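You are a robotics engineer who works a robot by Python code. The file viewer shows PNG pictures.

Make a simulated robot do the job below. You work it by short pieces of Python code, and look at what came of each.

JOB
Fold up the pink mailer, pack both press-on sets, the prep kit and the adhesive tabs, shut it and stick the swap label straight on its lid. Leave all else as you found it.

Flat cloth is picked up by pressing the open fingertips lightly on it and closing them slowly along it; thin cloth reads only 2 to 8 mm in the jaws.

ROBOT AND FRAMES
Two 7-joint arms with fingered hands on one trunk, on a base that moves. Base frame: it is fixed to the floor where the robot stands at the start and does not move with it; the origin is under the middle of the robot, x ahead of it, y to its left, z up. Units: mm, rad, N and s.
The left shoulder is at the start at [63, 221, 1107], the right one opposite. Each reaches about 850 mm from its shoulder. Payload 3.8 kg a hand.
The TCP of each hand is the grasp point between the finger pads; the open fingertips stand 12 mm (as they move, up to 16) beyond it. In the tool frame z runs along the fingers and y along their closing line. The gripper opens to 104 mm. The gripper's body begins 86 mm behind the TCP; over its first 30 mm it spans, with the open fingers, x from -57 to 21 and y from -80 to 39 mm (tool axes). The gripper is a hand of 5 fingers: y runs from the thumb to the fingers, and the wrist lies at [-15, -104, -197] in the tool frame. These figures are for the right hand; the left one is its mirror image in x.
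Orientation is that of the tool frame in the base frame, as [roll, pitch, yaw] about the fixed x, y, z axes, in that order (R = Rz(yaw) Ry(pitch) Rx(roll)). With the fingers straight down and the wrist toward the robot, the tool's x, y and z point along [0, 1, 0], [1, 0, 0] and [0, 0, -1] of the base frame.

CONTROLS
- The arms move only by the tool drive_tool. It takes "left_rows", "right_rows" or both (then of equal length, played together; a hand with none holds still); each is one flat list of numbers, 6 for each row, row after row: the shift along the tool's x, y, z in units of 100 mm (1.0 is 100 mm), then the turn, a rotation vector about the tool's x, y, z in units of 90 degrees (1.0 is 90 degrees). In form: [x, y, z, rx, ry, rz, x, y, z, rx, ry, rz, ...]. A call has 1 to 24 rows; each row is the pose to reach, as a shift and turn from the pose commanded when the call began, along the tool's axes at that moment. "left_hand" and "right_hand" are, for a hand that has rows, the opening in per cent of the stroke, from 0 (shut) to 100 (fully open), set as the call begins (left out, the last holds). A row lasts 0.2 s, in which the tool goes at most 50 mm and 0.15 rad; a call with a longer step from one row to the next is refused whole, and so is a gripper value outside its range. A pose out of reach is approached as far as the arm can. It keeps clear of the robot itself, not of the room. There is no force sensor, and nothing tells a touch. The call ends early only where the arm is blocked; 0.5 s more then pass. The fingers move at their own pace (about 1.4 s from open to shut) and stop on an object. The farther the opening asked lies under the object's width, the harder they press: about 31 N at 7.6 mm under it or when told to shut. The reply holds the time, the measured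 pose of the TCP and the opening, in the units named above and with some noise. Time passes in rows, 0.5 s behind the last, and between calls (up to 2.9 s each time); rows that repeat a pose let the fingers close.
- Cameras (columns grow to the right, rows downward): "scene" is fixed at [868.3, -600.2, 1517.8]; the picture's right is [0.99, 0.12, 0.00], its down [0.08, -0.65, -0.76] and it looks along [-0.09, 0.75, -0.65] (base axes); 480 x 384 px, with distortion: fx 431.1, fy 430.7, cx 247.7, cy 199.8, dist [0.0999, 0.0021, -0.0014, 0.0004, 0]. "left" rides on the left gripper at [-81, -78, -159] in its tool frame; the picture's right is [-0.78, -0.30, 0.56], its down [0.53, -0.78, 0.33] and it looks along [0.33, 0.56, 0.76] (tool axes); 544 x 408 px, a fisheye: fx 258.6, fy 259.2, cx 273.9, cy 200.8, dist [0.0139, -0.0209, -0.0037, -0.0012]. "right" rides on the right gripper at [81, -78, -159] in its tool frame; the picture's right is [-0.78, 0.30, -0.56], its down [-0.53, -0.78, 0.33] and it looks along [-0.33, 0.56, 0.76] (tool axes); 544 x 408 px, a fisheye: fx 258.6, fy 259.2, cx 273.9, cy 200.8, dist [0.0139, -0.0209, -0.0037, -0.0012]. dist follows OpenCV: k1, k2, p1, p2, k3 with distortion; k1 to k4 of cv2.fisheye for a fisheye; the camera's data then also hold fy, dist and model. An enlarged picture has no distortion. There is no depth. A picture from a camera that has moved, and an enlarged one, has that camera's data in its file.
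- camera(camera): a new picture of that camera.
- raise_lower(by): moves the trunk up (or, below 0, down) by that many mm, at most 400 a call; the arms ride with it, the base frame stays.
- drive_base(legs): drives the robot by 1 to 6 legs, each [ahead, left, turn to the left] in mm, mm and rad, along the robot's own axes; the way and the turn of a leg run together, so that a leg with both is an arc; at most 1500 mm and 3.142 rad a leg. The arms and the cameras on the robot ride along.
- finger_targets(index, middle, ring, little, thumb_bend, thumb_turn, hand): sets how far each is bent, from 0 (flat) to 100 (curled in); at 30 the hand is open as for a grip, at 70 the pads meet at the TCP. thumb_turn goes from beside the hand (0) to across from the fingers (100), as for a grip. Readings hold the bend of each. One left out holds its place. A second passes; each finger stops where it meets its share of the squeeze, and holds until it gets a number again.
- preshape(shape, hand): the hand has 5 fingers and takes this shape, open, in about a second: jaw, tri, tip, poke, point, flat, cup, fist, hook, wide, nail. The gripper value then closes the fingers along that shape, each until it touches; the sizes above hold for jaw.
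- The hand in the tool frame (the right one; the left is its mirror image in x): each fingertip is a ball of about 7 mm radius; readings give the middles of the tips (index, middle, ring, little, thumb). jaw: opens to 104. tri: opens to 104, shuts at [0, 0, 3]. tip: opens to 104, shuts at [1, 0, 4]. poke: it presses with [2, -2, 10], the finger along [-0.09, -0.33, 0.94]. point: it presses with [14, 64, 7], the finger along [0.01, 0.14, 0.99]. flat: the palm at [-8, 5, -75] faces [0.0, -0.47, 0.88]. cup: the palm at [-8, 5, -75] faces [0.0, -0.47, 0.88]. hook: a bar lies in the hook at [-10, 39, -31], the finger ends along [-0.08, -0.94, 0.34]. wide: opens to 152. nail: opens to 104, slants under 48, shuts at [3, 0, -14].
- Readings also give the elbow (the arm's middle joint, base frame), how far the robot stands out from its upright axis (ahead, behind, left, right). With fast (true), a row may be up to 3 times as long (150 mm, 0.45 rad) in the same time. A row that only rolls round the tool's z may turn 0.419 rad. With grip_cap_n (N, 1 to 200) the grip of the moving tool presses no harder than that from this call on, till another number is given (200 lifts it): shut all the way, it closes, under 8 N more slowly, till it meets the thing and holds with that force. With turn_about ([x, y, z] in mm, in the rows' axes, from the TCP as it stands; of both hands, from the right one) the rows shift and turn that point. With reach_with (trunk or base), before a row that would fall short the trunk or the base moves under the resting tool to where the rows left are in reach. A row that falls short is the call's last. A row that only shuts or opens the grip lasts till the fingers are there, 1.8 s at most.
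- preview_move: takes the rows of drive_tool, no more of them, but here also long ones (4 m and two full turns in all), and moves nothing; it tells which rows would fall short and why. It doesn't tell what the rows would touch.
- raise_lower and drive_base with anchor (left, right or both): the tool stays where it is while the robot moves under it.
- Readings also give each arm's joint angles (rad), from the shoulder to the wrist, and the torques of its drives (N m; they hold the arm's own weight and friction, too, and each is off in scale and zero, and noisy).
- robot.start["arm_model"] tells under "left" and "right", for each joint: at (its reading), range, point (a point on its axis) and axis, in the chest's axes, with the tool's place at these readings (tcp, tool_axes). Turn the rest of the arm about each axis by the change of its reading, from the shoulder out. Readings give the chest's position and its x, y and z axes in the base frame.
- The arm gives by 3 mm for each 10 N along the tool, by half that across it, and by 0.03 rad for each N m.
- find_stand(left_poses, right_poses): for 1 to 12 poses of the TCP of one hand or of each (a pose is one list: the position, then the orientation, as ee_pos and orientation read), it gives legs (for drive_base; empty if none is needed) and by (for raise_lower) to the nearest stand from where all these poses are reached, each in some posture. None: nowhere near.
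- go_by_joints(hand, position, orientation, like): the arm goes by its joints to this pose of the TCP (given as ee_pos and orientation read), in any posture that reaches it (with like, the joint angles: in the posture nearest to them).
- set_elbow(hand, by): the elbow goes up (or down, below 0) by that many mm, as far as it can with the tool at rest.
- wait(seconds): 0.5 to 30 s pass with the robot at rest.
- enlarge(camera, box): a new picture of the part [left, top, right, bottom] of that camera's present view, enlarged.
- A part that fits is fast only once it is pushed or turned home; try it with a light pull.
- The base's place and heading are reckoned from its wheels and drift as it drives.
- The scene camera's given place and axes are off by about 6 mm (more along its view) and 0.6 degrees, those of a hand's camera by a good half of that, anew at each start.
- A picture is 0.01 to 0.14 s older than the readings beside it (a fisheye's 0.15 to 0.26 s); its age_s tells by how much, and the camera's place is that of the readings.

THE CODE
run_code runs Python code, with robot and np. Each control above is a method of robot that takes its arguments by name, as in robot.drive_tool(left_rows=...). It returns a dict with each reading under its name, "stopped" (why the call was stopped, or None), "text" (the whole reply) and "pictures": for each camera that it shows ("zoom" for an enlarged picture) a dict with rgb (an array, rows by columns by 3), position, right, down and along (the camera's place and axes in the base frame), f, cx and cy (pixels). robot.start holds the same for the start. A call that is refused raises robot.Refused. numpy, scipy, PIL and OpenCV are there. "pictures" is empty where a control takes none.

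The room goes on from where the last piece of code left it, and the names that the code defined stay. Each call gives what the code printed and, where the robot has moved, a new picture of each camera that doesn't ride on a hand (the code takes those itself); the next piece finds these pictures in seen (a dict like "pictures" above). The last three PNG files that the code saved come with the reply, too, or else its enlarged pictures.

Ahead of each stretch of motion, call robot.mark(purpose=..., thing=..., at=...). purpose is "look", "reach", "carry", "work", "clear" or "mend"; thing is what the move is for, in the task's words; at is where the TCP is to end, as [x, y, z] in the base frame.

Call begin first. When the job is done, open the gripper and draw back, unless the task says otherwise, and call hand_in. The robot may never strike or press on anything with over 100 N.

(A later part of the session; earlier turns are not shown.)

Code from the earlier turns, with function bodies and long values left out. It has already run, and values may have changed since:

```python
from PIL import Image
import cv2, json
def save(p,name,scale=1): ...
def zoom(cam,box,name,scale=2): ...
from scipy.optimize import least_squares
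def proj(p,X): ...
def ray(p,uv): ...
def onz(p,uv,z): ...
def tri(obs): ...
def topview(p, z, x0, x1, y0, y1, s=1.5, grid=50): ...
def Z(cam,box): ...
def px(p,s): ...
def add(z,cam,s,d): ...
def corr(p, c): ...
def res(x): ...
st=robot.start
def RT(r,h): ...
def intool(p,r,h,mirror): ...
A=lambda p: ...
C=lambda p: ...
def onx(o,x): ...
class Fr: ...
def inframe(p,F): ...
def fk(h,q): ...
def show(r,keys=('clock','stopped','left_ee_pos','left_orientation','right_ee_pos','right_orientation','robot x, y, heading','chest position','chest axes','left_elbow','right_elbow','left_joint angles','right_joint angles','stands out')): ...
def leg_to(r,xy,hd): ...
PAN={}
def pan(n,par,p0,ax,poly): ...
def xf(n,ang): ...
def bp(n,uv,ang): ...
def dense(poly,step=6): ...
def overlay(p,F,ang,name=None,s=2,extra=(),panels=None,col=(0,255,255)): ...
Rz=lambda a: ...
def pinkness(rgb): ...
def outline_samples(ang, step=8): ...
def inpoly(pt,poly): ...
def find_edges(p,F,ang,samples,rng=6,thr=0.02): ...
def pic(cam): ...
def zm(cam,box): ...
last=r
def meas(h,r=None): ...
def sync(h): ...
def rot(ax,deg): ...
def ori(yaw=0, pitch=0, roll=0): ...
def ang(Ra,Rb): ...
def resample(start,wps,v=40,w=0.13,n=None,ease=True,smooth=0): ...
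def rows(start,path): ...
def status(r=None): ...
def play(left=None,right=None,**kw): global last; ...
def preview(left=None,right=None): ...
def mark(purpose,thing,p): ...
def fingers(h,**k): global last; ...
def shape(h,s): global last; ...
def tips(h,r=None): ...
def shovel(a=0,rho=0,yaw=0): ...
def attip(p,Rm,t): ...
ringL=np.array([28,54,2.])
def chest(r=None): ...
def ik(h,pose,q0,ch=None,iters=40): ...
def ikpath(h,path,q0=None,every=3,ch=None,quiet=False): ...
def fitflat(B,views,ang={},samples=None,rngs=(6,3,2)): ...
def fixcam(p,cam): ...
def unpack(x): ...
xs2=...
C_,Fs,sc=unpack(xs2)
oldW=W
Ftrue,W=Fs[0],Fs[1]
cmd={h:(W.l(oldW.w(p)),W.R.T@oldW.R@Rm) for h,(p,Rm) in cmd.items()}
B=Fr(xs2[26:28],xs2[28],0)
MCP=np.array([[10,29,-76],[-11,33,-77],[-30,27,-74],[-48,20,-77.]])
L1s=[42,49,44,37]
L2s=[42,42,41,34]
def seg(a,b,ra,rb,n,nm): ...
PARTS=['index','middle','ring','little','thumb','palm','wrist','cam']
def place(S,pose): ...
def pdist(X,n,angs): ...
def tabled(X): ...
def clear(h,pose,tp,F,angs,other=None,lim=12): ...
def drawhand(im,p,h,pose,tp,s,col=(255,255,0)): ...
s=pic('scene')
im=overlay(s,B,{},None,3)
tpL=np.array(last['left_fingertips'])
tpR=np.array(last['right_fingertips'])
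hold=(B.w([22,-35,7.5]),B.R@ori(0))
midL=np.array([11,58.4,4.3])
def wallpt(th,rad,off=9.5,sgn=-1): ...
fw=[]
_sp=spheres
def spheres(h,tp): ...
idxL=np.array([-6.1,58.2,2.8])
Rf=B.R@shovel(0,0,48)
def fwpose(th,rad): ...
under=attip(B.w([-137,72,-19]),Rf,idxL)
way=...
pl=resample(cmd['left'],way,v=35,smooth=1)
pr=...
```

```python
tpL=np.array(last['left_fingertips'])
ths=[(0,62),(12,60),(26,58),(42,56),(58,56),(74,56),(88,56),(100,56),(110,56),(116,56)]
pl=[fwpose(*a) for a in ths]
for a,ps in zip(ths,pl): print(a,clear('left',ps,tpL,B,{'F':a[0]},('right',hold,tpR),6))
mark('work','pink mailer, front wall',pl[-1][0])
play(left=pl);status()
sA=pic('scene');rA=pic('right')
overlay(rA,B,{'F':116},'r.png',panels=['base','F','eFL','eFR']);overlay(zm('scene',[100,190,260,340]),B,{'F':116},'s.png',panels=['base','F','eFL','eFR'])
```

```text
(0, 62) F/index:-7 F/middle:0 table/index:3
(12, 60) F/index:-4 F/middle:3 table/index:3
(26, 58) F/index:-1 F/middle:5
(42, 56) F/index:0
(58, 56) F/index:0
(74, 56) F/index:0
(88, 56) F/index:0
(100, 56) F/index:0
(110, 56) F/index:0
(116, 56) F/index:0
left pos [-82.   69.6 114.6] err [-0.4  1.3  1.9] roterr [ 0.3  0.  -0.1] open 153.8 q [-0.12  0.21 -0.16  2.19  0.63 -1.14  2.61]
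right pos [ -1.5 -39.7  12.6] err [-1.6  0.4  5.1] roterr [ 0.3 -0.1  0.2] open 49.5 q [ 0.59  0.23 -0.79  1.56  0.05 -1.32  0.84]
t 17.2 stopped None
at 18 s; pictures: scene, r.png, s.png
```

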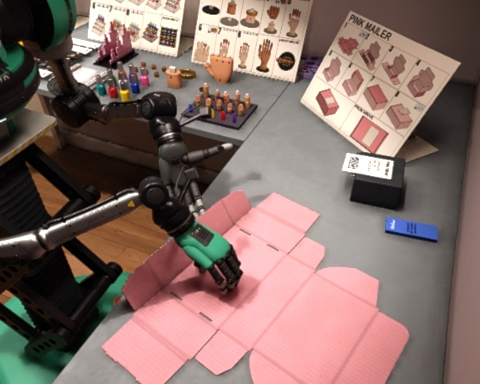

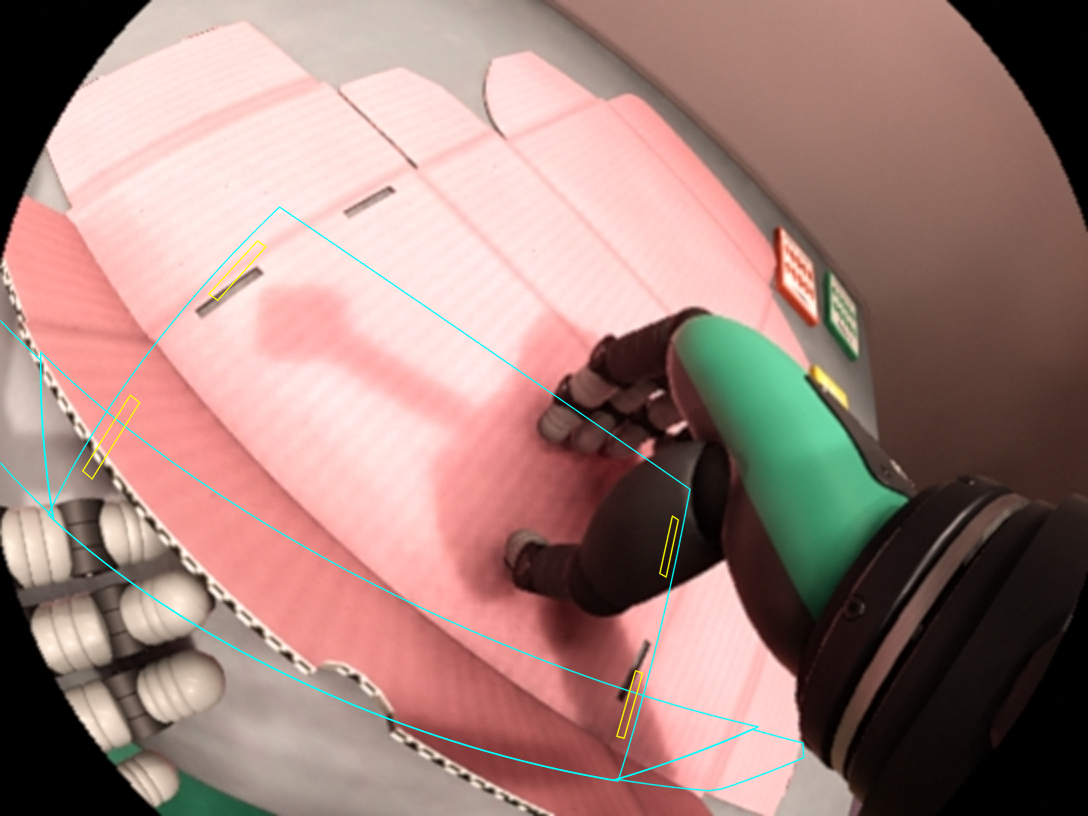

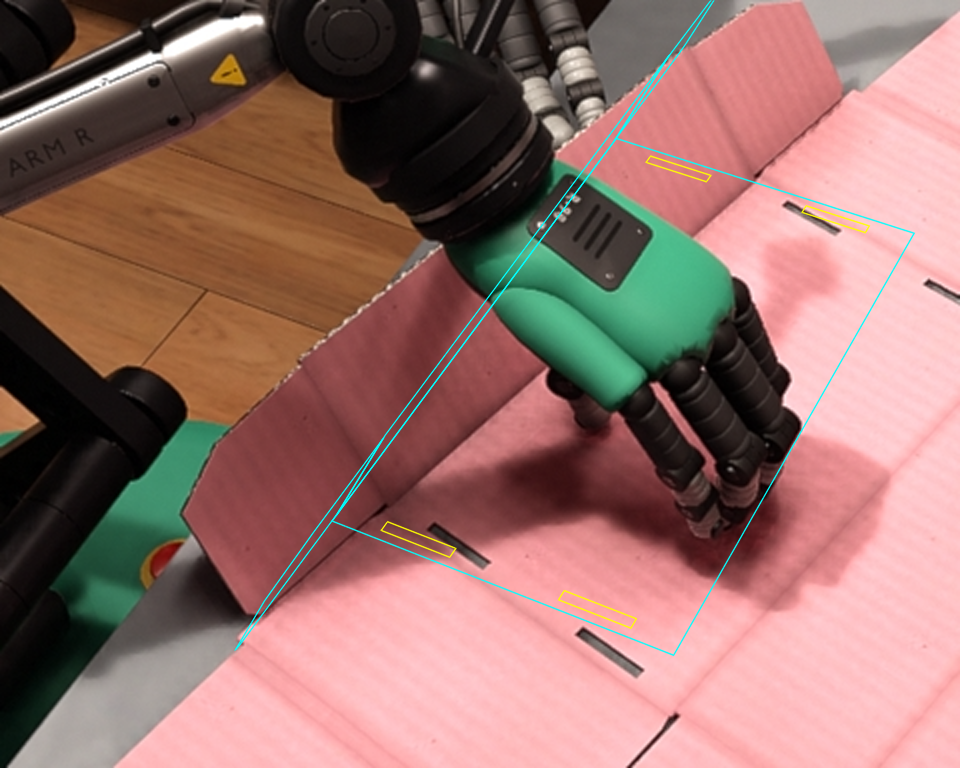

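```python
def fitpts(obs,B,angs,free=(),pose=True,tilt=False):
    # obs: (picture, panel, flat uv, pixel)
    x=np.r_[B.o[:2],B.a,[angs.get(k,0) for k in free]]
    def un(x):
        a=dict(angs);a.update({k:float(v) for k,v in zip(free,x[3:])});return (Fr(x[:2],x[2],0) if pose else B),a
    def rf(x):
        F,a=un(x);o=[]
        for p,n,uv,q in obs:
            X=F.w(bp(n,uv,a));o+=list((proj(p,X)[0]-q)*np.linalg.norm(X-p['position'])/p['f'])
        return np.r_[o,(x[:3]-[*B.o[:2],B.a])*1e-3]
    so=least_squares(rf,x,x_scale=np.r_[1,1,.005,np.ones(len(free))]);F,a=un(so.x)
    print('pose',F.o[:2].round(1),round(np.degrees(F.a),1),{k:round(v,1) for k,v in a.items()},'res mm',np.linalg.norm(so.fun[:-3].reshape(-1,2),axis=1).round(1));return F,a
zs=zm('scene',[100,190,260,340])
ob=[(rA,'base',(-39.2,112.3),px((229,292),2)),(rA,'base',(39.2,112.3),px((369,201),2)),(rA,'base',(-39.2,-112.3),px((634,671),2)),(zs,'base',(-39.2,-112.3),px((459,546),2)),(zs,'base',(39.2,-112.3),px((609,652),2)),(zs,'base',(-39.2,112.3),px((812,218),2)),(zs,'F',(-147.5,-115.7),px((299,361),2)),(rA,'F',(-147.5,115.7),px((44,358),2))]
B,A_=fitpts(ob,B,{'F':70},['F'])
overlay(rA,B,A_,'r.png');overlay(sA,B,A_,'s.png',2.5)
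print(B.l(tips('left')).round(1));print(B.l(tips('right')).round(1));print(last['right_fingertips'],last['right_bend'],last['left_fingertips'],last['left_joint torques'],last['right_joint torques'])
```

```text
pose [ 20.6 -16.6] -15.8 {'F': 56.8} res mm [0.8 0.4 2.2 2.2 2.2 1.1 3.1 9.6]
[[-118.3   60.7   52.1]
 [-123.9   43.5   56.2]
 [-136.    30.3   55. ]
 [-163.5   26.3   52.5]
 [-145.5  190.6  155.5]]
[[ 12.  -15.3   9.6]
 [ 20.7 -30.6  10. ]
 [ 29.3 -45.1  13.4]
 [ 34.6 -59.7  25.3]
 [-42.4 -34.6  11.1]]
[[6.3, 29.2, 3.1], [-10.6, 34.1, 2.6], [-26.7, 39.2, -0.9], [-42.0, 41.0, -12.8], [0.1, -28.2, 1.5]] [53.0, 50.0, 46.0, 46.0, 54.0, 100.0] [[-6.7, 62.5, 0.9], [11.0, 58.4, 4.3], [28.4, 59.5, 0.1], [45.2, 62.0, -22.0], [-107.7, -40.1, -86.2]] [6.13, 0.58, 1.37, 7.74, 0.5, 1.83, -0.33] [8.24, -2.16, 2.16, 2.16, -0.32, 0.26, -0.06]
at 18 s; pictures: r.png, s.png
```

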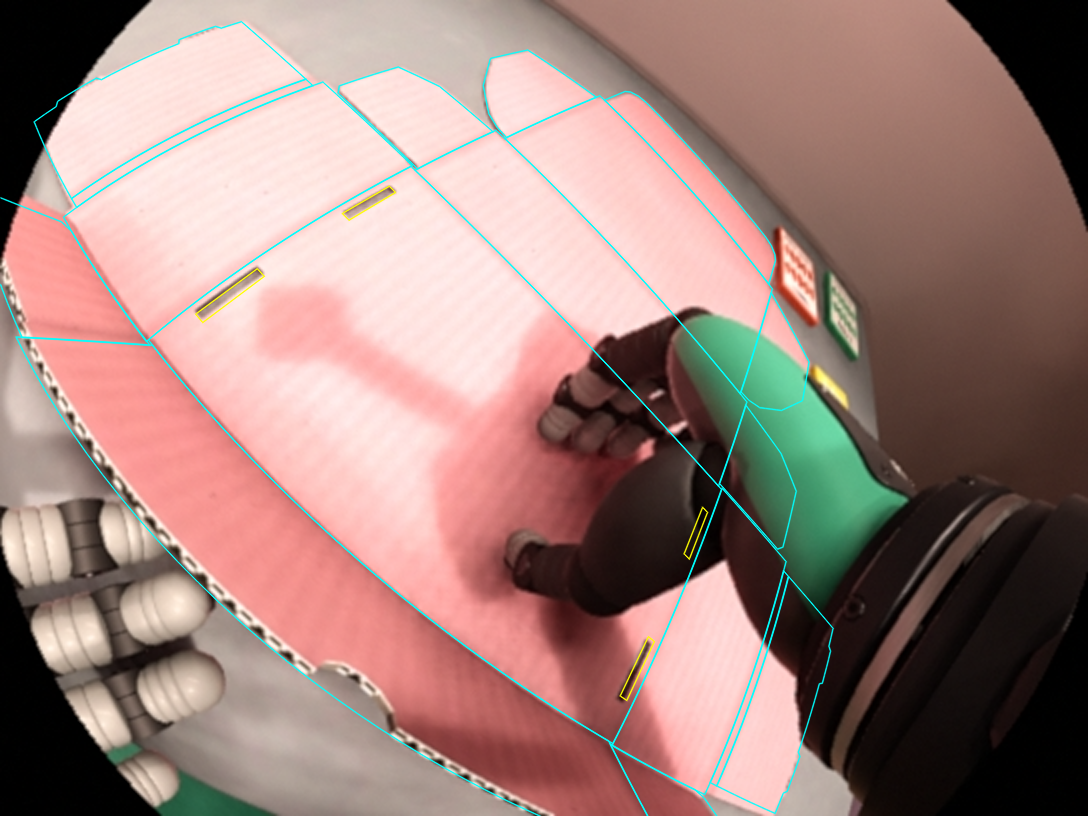

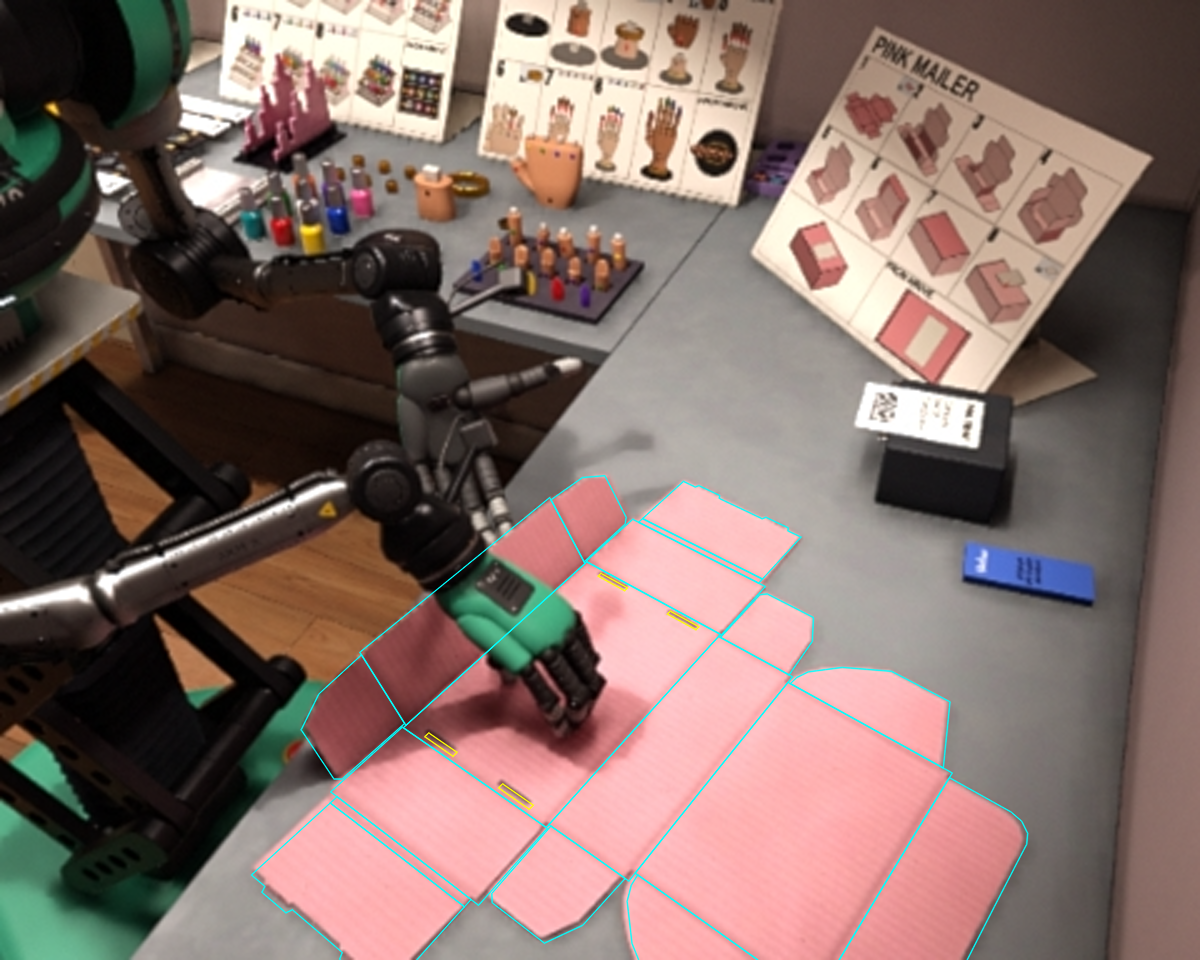

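```python
tq0=np.array(last['left_joint torques'])
Rf=B.R@shovel(-8,0,50)
def fwpose(th,rad,v=55): return attip(B.w(wallpt(th,rad)+[0,v,0]),Rf,idxL)
pl=resample(cmd['left'],[attip(B.w([-140,58,34]),cmd['left'][1],idxL),attip(B.w([-158,55,22]),Rf,idxL)],v=20)
pr=[cmd['right']]+resample(cmd['right'],[(cmd['right'][0]+[0,0,22],cmd['right'][1])],v=12)
mark('mend','pink mailer, front wall',pl[-1][0])
play(left=pl,right=pr);status();print(np.array(last['left_joint torques'])-tq0)
shape('right','wide')
rA=pic('right');sA=pic('scene');zs=zm('scene',[100,190,260,340])
overlay(rA,B,{'F':30},'r.png',panels=['base','F','eFL','eFR']);overlay(zs,B,{'F':30},'s.png',panels=['base','F','eFL','eFR'])
```

```text
left pos [-128.1   84.4   80. ] err [-0.6 -0.6  0.8] roterr [ 0.1 -0.   0.2] open 152.6 q [-0.29  0.37 -0.07  2.11  1.12 -0.94  2.18]
right pos [ -0.9 -41.4  27.7] err [-1.  -1.3 -1.8] roterr [ 0.2 -0.2  0.2] open 61.5 q [ 0.6   0.23 -0.78  1.6   0.06 -1.37  0.82]
t 18.9 stopped None
[-1.3   2.75  1.08 -1.42 -0.04 -1.    0.08]
[15.0, 17.0, 16.0, 5.0, 0.0, 100.0] [[6.1, 81.9, -14.0], [-10.3, 80.8, -10.7], [-28.7, 79.3, -14.2], [-44.3, 73.1, -33.5], [-0.5, -82.6, -14.0]] None
at 20 s; pictures: scene, r.png, s.png
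```

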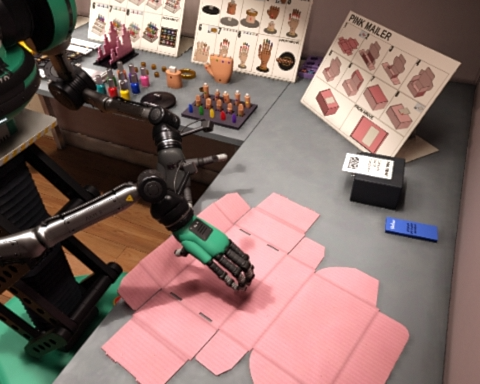

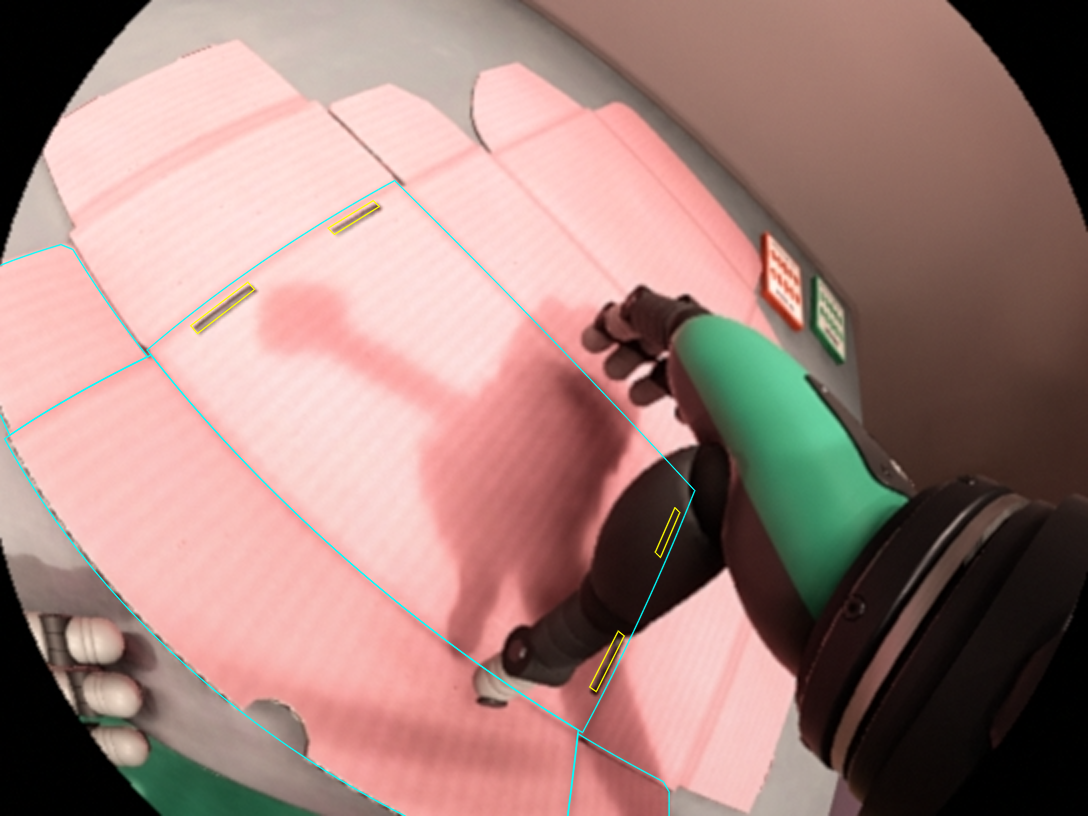

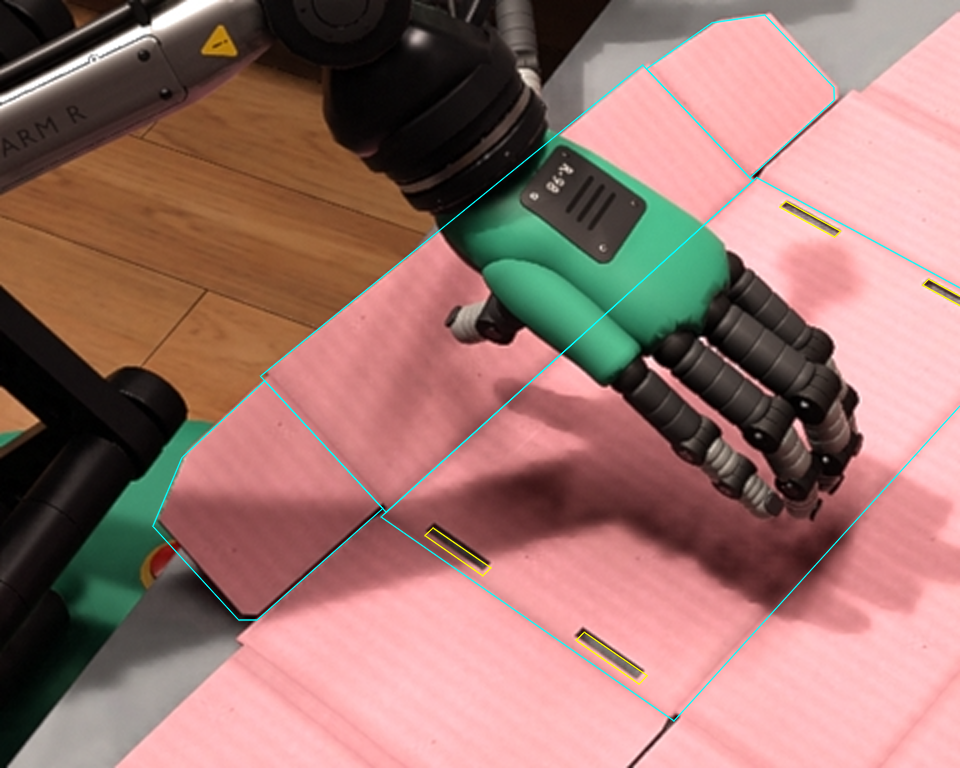

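```python
sync('left');sync('right');tpR=np.array(last['right_fingertips']);tpL=np.array(last['left_fingertips'])
for ut in (-58,-50,-42):
    hold=attip(B.w([ut,15,8]),B.R@ori(0,1.1),tpR[4])
    for th in (110,120,130): print(ut,th,clear('right',hold,tpR,B,{'F':th},lim=3),'|',clear('left',fwpose(th,56,50),tpL,B,{'F':th},('right',hold,tpR),5))
```

```text
-58 110 B/middle:0 base/thumb:0 table/thumb:1 table/middle:2 | F/index:-1 OTHER thumb/index:26
-58 120 B/middle:0 base/thumb:0 table/thumb:1 F/thumb:2 table/middle:2 | F/index:-1 OTHER thumb/middle:18
-58 130 F/thumb:-10 B/middle:0 base/thumb:0 table/thumb:1 table/middle:2 | F/index:-1 OTHER thumb/middle:10
-50 110 B/middle:0 base/thumb:0 table/thumb:1 table/middle:2 | F/index:-1 OTHER thumb/index:31
-50 120 B/middle:0 base/thumb:0 table/thumb:1 table/middle:2 | F/index:-1 OTHER thumb/middle:24
-50 130 F/thumb:-4 B/middle:0 base/thumb:0 table/thumb:1 table/middle:2 | F/index:-1 OTHER thumb/middle:16
-42 110 B/middle:0 base/thumb:0 table/thumb:1 table/middle:2 | F/index:-1 OTHER thumb/index:37
-42 120 B/middle:0 base/thumb:0 table/thumb:1 table/middle:2 | F/index:-1 OTHER thumb/index:30
-42 130 B/middle:0 base/thumb:0 table/thumb:1 table/middle:2 | F/index:-1 OTHER thumb/middle:21
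at 20 s; pictures: none, as the robot has not moved
```

```python
hold=attip(B.w([-52,18,1.5]),B.R@ori(0,1.1),tpR[4])
pr=resample(cmd['right'],[(hold[0]+[0,0,18],hold[1])],v=30)+[(hold[0]+[0,0,6],hold[1]),hold]
mark('reach','pink mailer, floor panel',hold[0])
pl=resample(cmd['left'],[fwpose(22,60,48)],n=len(pr))
play(left=pl,right=pr);status()
pl=[fwpose(t,58,48) for t in (35,50,66,82,96,108,118,124,127)]
mark('work','pink mailer, front wall',pl[-1][0])
play(left=pl);status();print(last['left_fingertips'][0],last['right_fingertips'])
rA=pic('right');zs=zm('scene',[100,190,260,340])
overlay(rA,B,{'F':122},'r.png',panels=['base','F','eFL','eFR']);overlay(zs,B,{'F':122},'s.png',panels=['base','F','eFL','eFR'])
```

```text
left pos [-106.8   72.6   74.7] err [-0.7  1.   3.8] roterr [-0.   0.1  0. ] open 152.6 q [-0.2   0.34 -0.12  2.03  1.09 -0.94  2.2 ]
right pos [56.5 -5.8 -8.5] err [1.2 1.4 2.4] roterr [ 0.1  0.1 -0.1] open 151.9 q [ 0.76 -0.02 -0.81  1.1  -0.11 -1.27  1.07]
t 21.6 stopped None
left pos [-24.6  50.2 110.1] err [-1.8  2.2  0.8] roterr [0.2 0.7 0.1] open 154.6 q [ 0.12  0.27 -0.19  1.86  1.01 -1.04  2.33]
right pos [59.2 -6.7 -5.6] err [3.8 0.5 5.3] roterr [ 0.2  0.6 -0.2] open 151.9 q [ 0.77 -0.03 -0.8   1.09 -0.1  -1.27  1.06]
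t 23.9 stopped None
[-3.3, 60.1, 1.9] [[5.7, 82.6, -13.8], [-10.8, 82.5, -13.4], [-28.2, 83.3, -17.3], [-44.6, 76.6, -35.9], [0.3, -81.6, -11.6]]
at 24 s; pictures: scene, r.png, s.png
```

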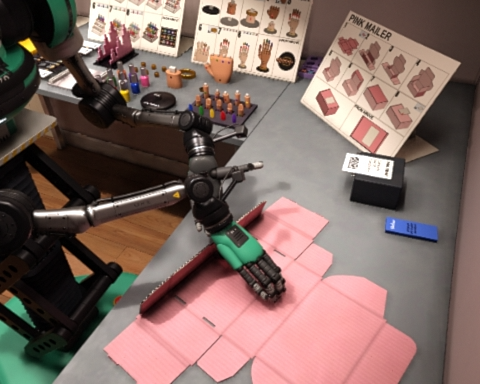

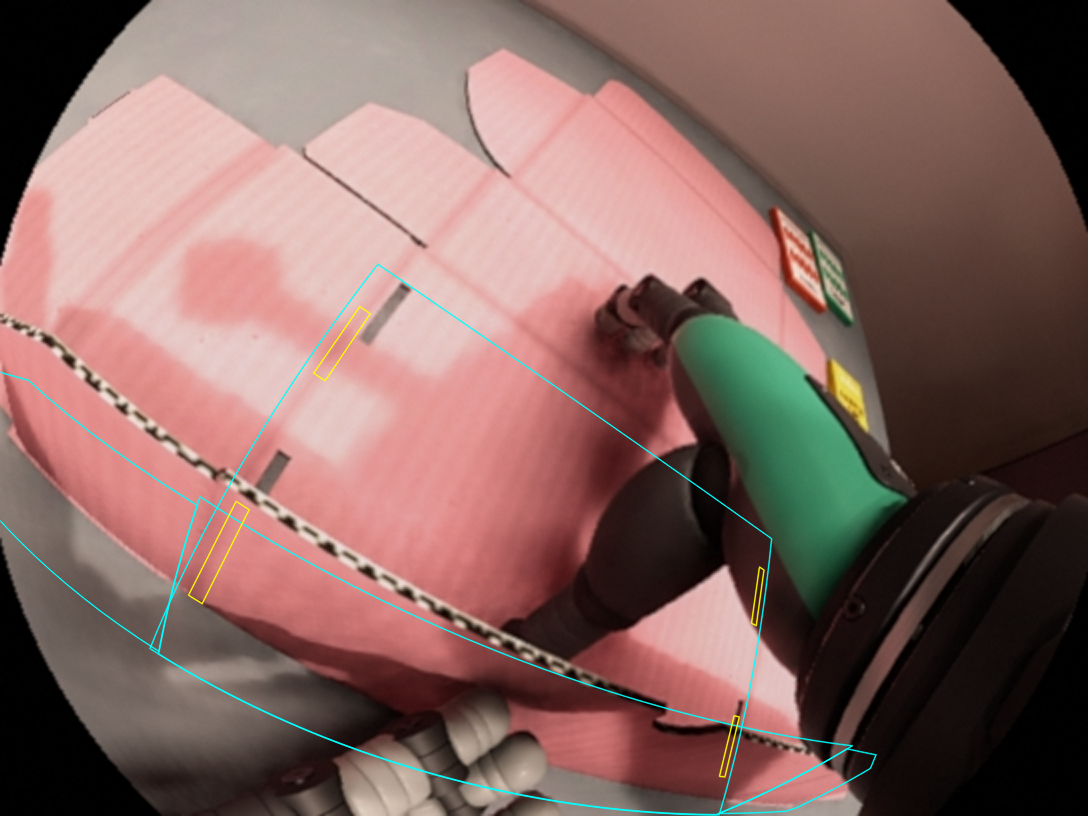

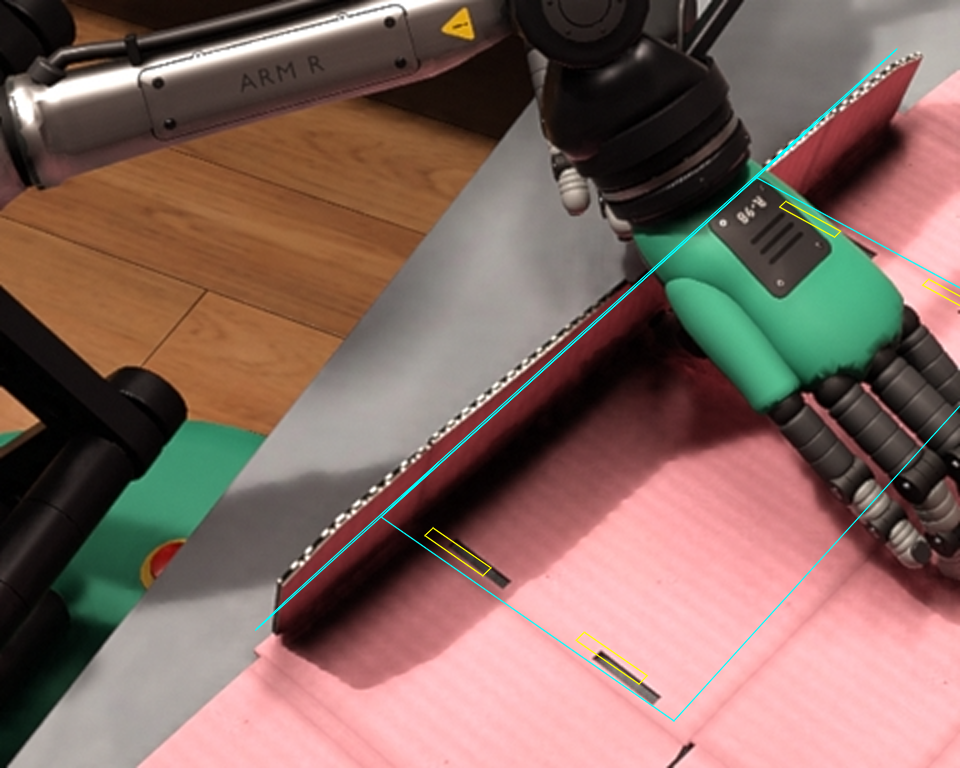

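```python
ob=[(rA,'base',(39.2,112.3),px((386,313),2)),(rA,'base',(74.5,116),px((423,244),2)),(rA,'oL',(75.5,192.4),px((283,146),2)),(zs,'base',(39.2,-112.3),px((626,677),2)),(zs,'oR',(-75.5,-192.4),px((255,654),2)),(zs,'eFR',(-129.2,-185.5),px((279,580),2)),(rA,'F',(-147.5,115.7),px((218,474),2)),(zs,'eFL',(-129.2,185.5),px((921,54),2)),(zs,'F',(-147.5,-115.7),px((432,438),2))]
B,A_=fitpts(ob,B,{'F':105},['F','eFL','eFR'])
overlay(rA,B,A_,'r.png');overlay(zs,B,A_,'s.png')
print(B.l(tips('left')).round(1));print(B.l(tips('right')).round(1))
print(clear('right',meas('right'),last['right_fingertips'],B,A_),'|',clear('left',meas('left'),last['left_fingertips'],B,A_))
```

```text
pose [ 34.9 -23.5] -18.3 {'F': 108.1, 'eFL': 1.9, 'eFR': 0.0} res mm [2.7 0.9 3.7 1.6 2.  2.5 1.7 0.2 2.4]
[[ -70.4   47.6   50.7]
 [ -78.3   35.8   51.5]
 [ -91.1   23.6   51.4]
 [-118.5   23.3   46.2]
 [ -86.2  192.1  137.7]]
[[ 99.9  32.6   8.8]
 [100.5  16.1   8.4]
 [102.   -1.2  12.3]
 [ 95.8 -17.9  30.9]
 [-63.9  20.6   5.4]]
base/thumb:-3 table/thumb:-1 F/thumb:0 B/index:1 B/middle:1 table/index:3 table/middle:3 B/ring:5 table/ring:7 | F/index:3 F/middle:10
at 24 s; pictures: r.png, s.png
```

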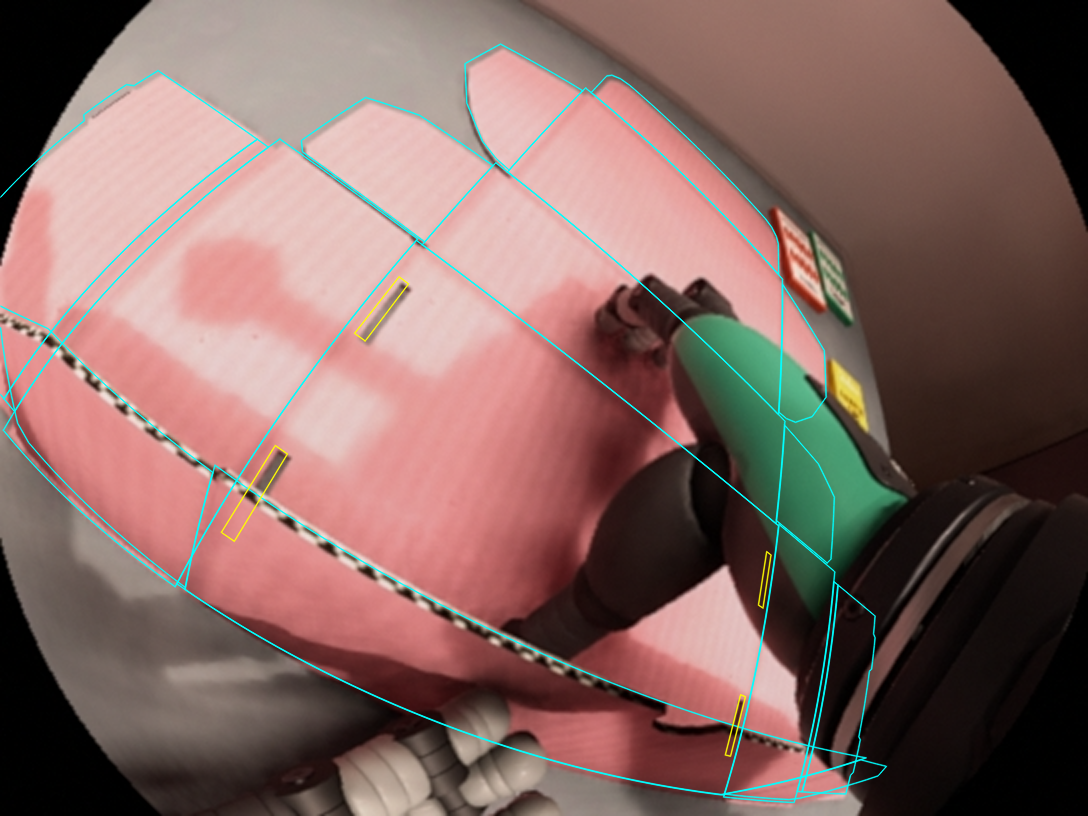

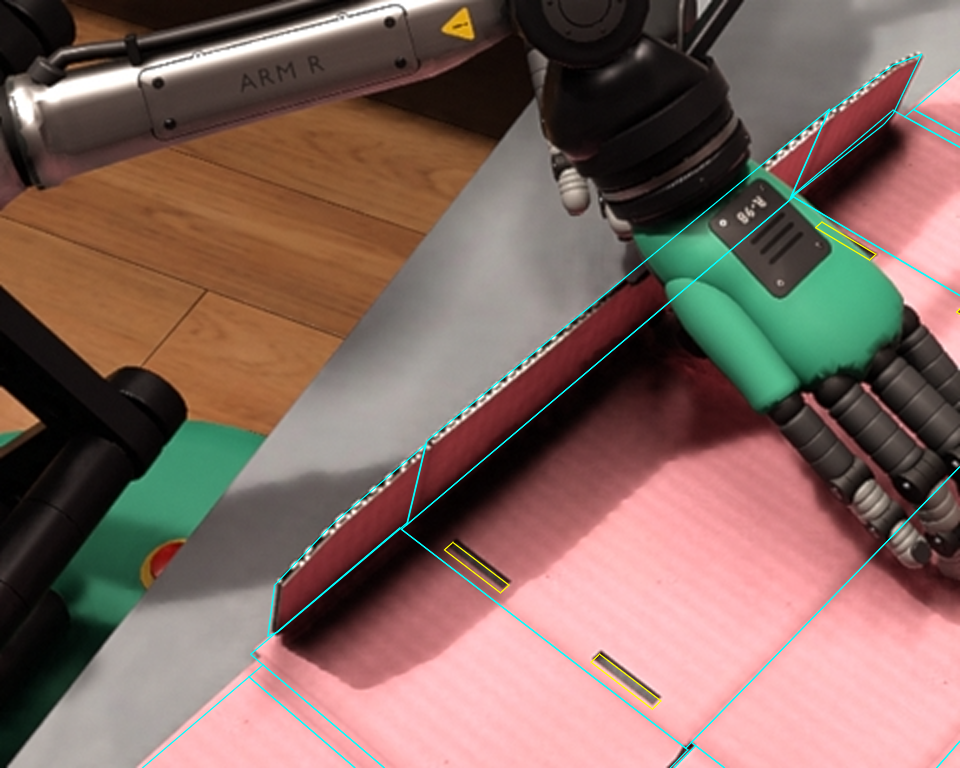

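```python
free_t=tq0+np.array([-1.3,2.75,1.08,-1.42,-0.04,-1.,0.08]);free_q=np.array([-0.29,0.37,-0.07,2.11,1.12,-0.94,2.18])
def arm(h,q,ch=None):
    cp,cR=ch or chest();p,Rm,pts,axs=fk(h,q);return cR@p+cp,cR@Rm,pts@cR.T+cp,axs@cR.T
def greg(h,q):
    p,Rm,pts,axs=arm(h,q);g=np.array([0,0,-9.81e-3])
    cs=[((pts[1]+pts[3])/2,3),(pts[3],3),((pts[3]+pts[5])/2,5),(p+Rm@[15 if h=='left' else -15,-50,-125],7)]
    return np.array([[-axs[j]@np.cross(c-pts[j],g) if j<k else 0 for c,k in cs] for j in range(7)])
GL=[(st['left_joint angles'],st['left_joint torques']),([0.822,0.236,0.026,1.297,0.579,-1.944,0.873],[12.83,2.48,1.66,6.36,0.11,0.41,-0.18]),(free_q,free_t)]
from scipy.optimize import nnls
Am=np.vstack([greg('left',q) for q,t in GL]);bm=np.concatenate([t for q,t in GL]);ms,_=nnls(Am,bm);print(ms,(Am@ms-bm).reshape(-1,7).round(2))
q=last['left_joint angles'];dt=np.array(last['left_joint torques'])-greg('left',q)@ms-(free_t-greg('left',free_q)@ms);print(dt.round(2))
p,Rm,pts,axs=arm('left',q);tp_=tips('left')[0];J=np.cross(axs,tp_-pts)/1000;wg=1/np.array([.8,.8,.5,.5,.2,.2,.1])
F_=np.linalg.lstsq(J*wg[:,None],dt*wg,rcond=None)[0];print('force of the hand',(B.R.T@F_).round(1),(J@F_-dt).round(2))
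```

```text
[0.         0.59818106 2.18572985 0.90021715] [[ 0.27 -1.48 -0.34 -0.99  0.19 -0.47  0.17]
 [ 0.9  -0.36 -0.36 -0.46  0.2  -0.3   0.18]
 [-0.69 -1.67 -0.36  0.27  0.1  -0.43  0.25]]
[ 1.02 -1.79 -0.09  0.64 -0.25  1.5  -0.04]
force of the hand [ 9.5 -1.6 -1.3] [ 1.41  0.37  0.11 -0.57  0.15 -0.14 -0.07]
at 24 s; pictures: none, as the robot has not moved
```

```python
Rf=cmd['left'][1]
pl=resample(cmd['left'],[attip(B.w(wallpt(85,54)+[0,50,0]),Rf,idxL),attip(B.w(wallpt(55,62)+[0,60,0]),Rf,idxL),attip(B.w([-160,110,45]),Rf,idxL)],v=22,smooth=1)
mark('clear','pink mailer, front wall',pl[-1][0])
play(left=pl);status()
rA=pic('right');zs=zm('scene',[100,190,260,340])
overlay(rA,B,{'F':75},'r.png',panels=['base','F','eFL','eFR']);overlay(zs,B,{'F':75},'s.png',panels=['base','F','eFL','eFR'])
```

```text
left pos [-93.7 137.8  99.8] err [-0.2  1.  -2.4] roterr [-0.1 -0.1  0.1] open 152.6 q [-0.18  0.42  0.04  2.03  1.26 -1.05  2.15]
right pos [56.7 -4.6 -7.5] err [1.4 2.6 3.4] roterr [-0.3 -0.2 -0.2] open 151.2 q [ 0.76 -0.02 -0.81  1.1  -0.11 -1.27  1.08]
t 25.8 stopped None
at 26 s; pictures: scene, r.png, s.png
```

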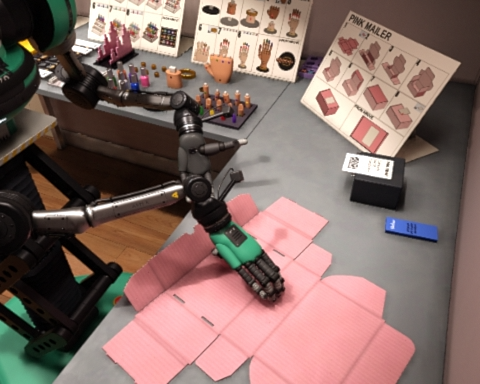

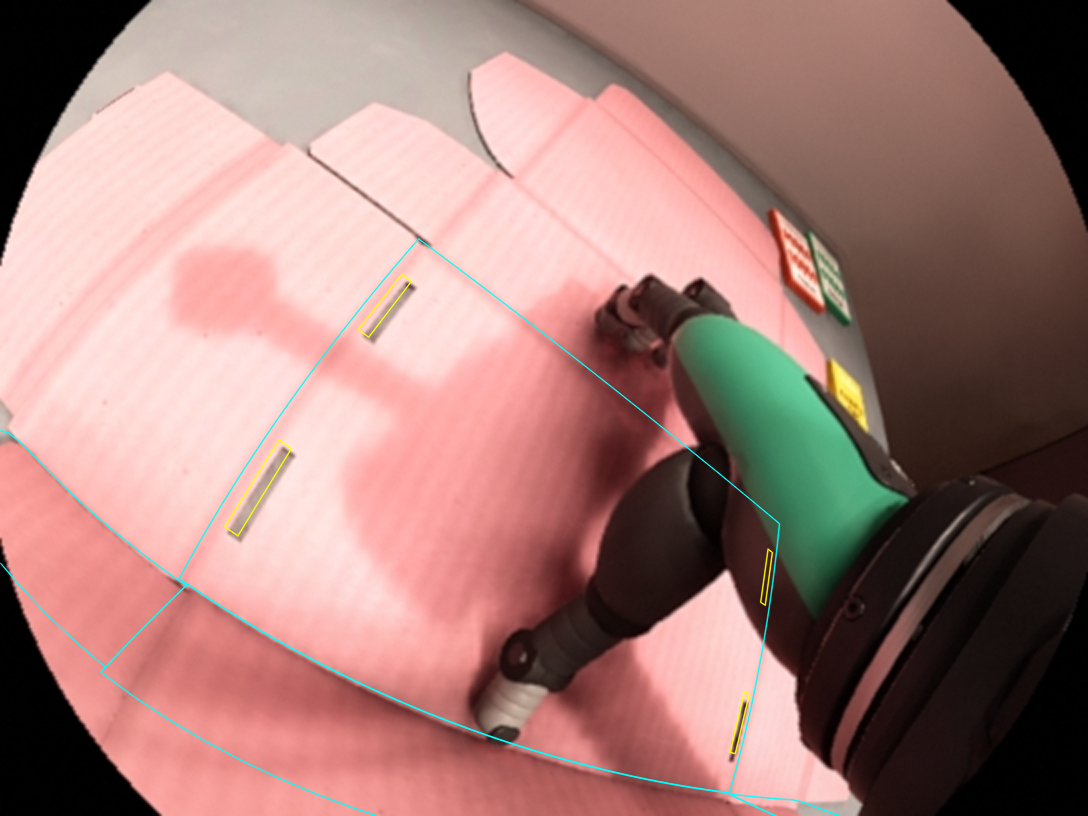

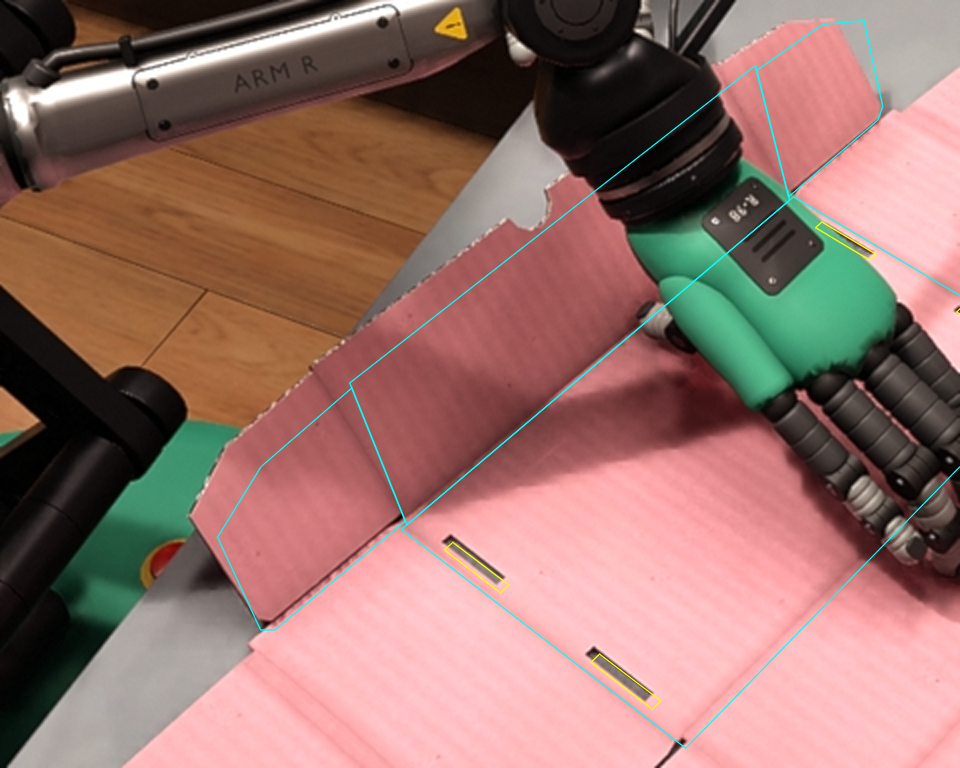

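```python
ob=[(zs,'base',(39.2,-112.3),px((620,671),2)),(zs,'base',(-39.2,-112.3),px((474,559),2)),(zs,'oR',(-75.5,-192.4),px((250,646),2)),(zs,'base',(74.5,-116),px((682,741),2)),(zs,'eFR',(-129.2,-185.5),px((190,516),2)),(zs,'F',(-147.5,-115.7),px((309,368),2)),(zs,'eFL',(-129.2,185.5),px((832,19),2)),(zs,'eFL',(-77,180.5),px((878,122),2)),(zs,'F',(-76,115.7),px((792,196),2))]
B,A_=fitpts(ob,B,{'F':60},['F'])
# where are the packs now?
zp=zm('right',[370,90,450,230]);save(zp,'a.png',1.6)
```

```text
pose [ 34.2 -22.4] -19.0 {'F': 51.8} res mm [2.3 1.  0.8 1.4 1.5 1.4 1.3 1.8 0.9]
at 26 s; pictures: a.png
```

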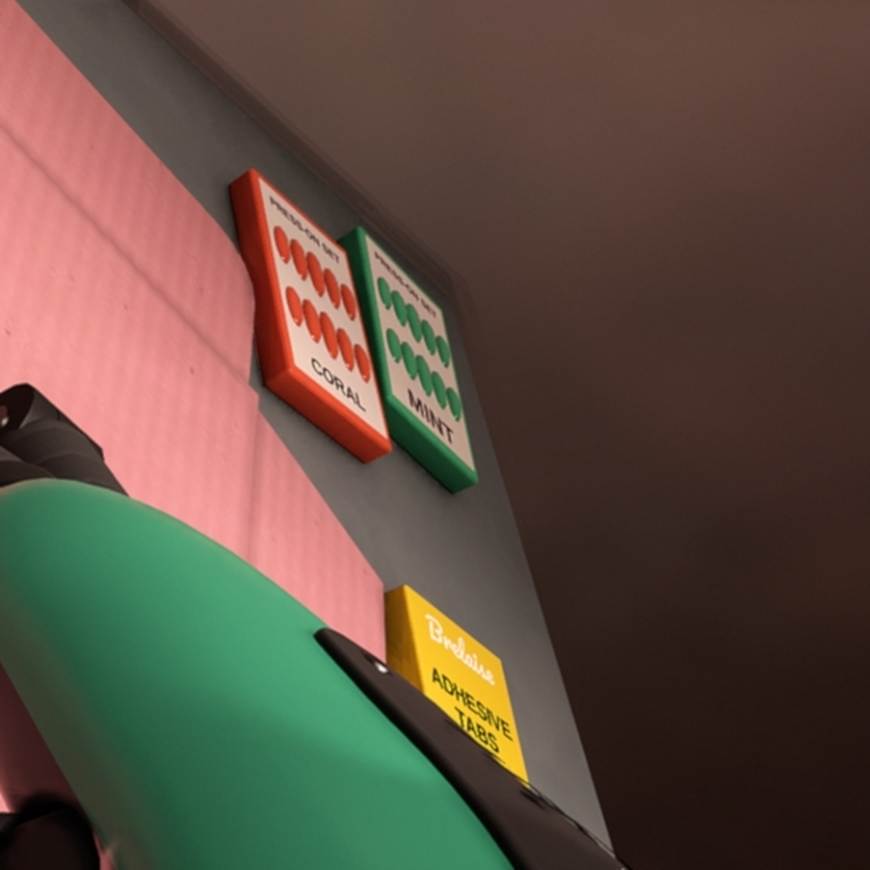

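```python
J30=np.array([[6,58.5,3],[-11,58.7,4],[-28,59.5,0],[-43,57,-19],[0,-59.5,2]]);J46=np.array([[6.3,37.7,4.1],[-10.5,38.9,4.4],[-26.7,39.2,-.9],[-42,41,-12.8],[-.5,-39.4,3.6]]);J70=np.array([[6,7,4],[-11,7,4],[-27,8,0],[-42,10,-12],[0,-8,3.]]);JW=np.array([[6.1,81.9,-14.0],[-10.3,80.8,-10.7],[-28.7,79.3,-14.2],[-44.3,73.1,-33.5],[-0.5,-82.6,-14.0]])
def jaw(op,h='right'):
    T=np.array([J70,J46,J30,JW]);o=np.array([[np.interp(op,[0,62,104,152],T[:,i,j]) for j in range(3)] for i in range(5)])
    if h=='left': o[:,0]*=-1
    return o
def check(pl,pr,tl,tr,F,angs,lim=8,step=1):
    N=max(len(pl or []),len(pr or []))
    for i in range(0,N,step):
        a=pl[min(i,len(pl)-1)] if pl else cmd['left'];b=pr[min(i,len(pr)-1)] if pr else cmd['right']
        tl_=tl(i) if callable(tl) else tl;tr_=tr(i) if callable(tr) else tr;F_=F(i) if callable(F) else F;an=angs(i) if callable(angs) else angs
        o=(clear('left',a,tl_,F_,an,('right',b,tr_),lim),clear('right',b,tr_,F_,an,None,lim))
        if o[0] or o[1]: print(i,'L',o[0],'| R',o[1])
A_={'F':52}
Rp=B.R@ori(0,38)
def onF(rad,v,off=0.9,th=52): return B.w(wallpt(th,rad,off)+[0,v,0])
pinch=(onF(52,28),Rp)
pr=resample(cmd['right'],[(cmd['right'][0]+[-5,2,45],cmd['right'][1]),(B.w([-60,26,105]),B.R@ori(0,18)),(B.w([-135,28,108]),B.R@ori(0,34)),(onF(98,28),Rp),pinch],v=35,smooth=1)
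B2=Fr((-101,0),np.radians(-2.3),0)
pre=attip(B2.w([128,222,48]),B2.R@shovel(0,0),ringL)
pl=resample(cmd['left'],[attip(B.w([-150,190,85]),B.R@shovel(0,0,45),idxL),attip([-20,240,80],shovel(0,0,5),ringL),pre],v=35,smooth=1)
tpL=np.array(last['left_fingertips'])
print(len(pl),len(pr));check(pl,pr,tpL,lambda i:jaw(max(42,152-22*(i+1))),B,A_)
ikpath('right',pr);ikpath('left',pl);preview(left=pl+[pl[-1]]*(len(pr)-len(pl)),right=pr+[pr[-1]]*(len(pl)-len(pr)))
```

```text
9 10
0 L  | R base/thumb:7
0 [ 0.78  0.01 -0.84  1.17 -0.07 -1.33  1.08] err 0.0 0.0 elbow [-305. -206.  200.] wrist [-56.   9. 205.]
3 [ 0.73  0.08 -0.98  1.55 -0.25 -1.58  1.22] err 0.0 0.0 elbow [-318. -224.  187.] wrist [-140.   45.  252.]
6 [ 0.48  0.03 -1.14  1.72 -0.83 -1.65  1.3 ] err 0.0 0.0 elbow [-382. -207.  146.] wrist [-262.   93.  210.]
9 [ 0.36 -0.   -1.09  1.51 -1.04 -1.45  1.46] err 0.0 0.0 elbow [-413. -198.  134.] wrist [-256.   91.  132.]
0 [-0.13  0.46  0.07  2.    1.3  -1.13  2.16] err 0.0 0.0 elbow [-534.  347.  148.] wrist [-209.  320.  194.]
3 [ 0.22  0.67 -0.    1.69  1.51 -1.38  2.04] err 0.0 0.0 elbow [-447.  398.  189.] wrist [-123.  393.  244.]
6 [ 0.83  0.63 -0.43  0.92  1.67 -1.6   1.54] err 0.0 0.0 elbow [-325.  380.  251.] wrist [ -0. 431. 228.]
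8 [ 1.29  0.33 -0.61  0.03  1.56 -1.66  1.1 ] err 14.0 0.7 elbow [-237.  295.  335.] wrist [ 46. 411. 213.]
left hand would fall short: row 9, 10 (row 9: the arm is stretched; short by 10.0 mm and 0.017 rad; the last pose is in reach with the trunk moved by -100.0 mm; with reach_with the robot looks for a place from which the rows are in reach)
left fingertips at the last pose, as now bent (base frame): [[852.0, 193.0, 845.0], [836.0, 196.0, 845.0], [820.0, 205.0, 844.0], [810.0, 230.0, 842.0], [974.0, 252.0, 944.0]]
right fingertips at the last pose, as now bent (base frame): [[741.0, 26.0, 907.0], [733.0, 11.0, 907.0], [722.0, -1.0, 909.0], [698.0, -7.0, 921.0], [624.0, 92.0, 806.0]]
at 26 s; pictures: scene
```

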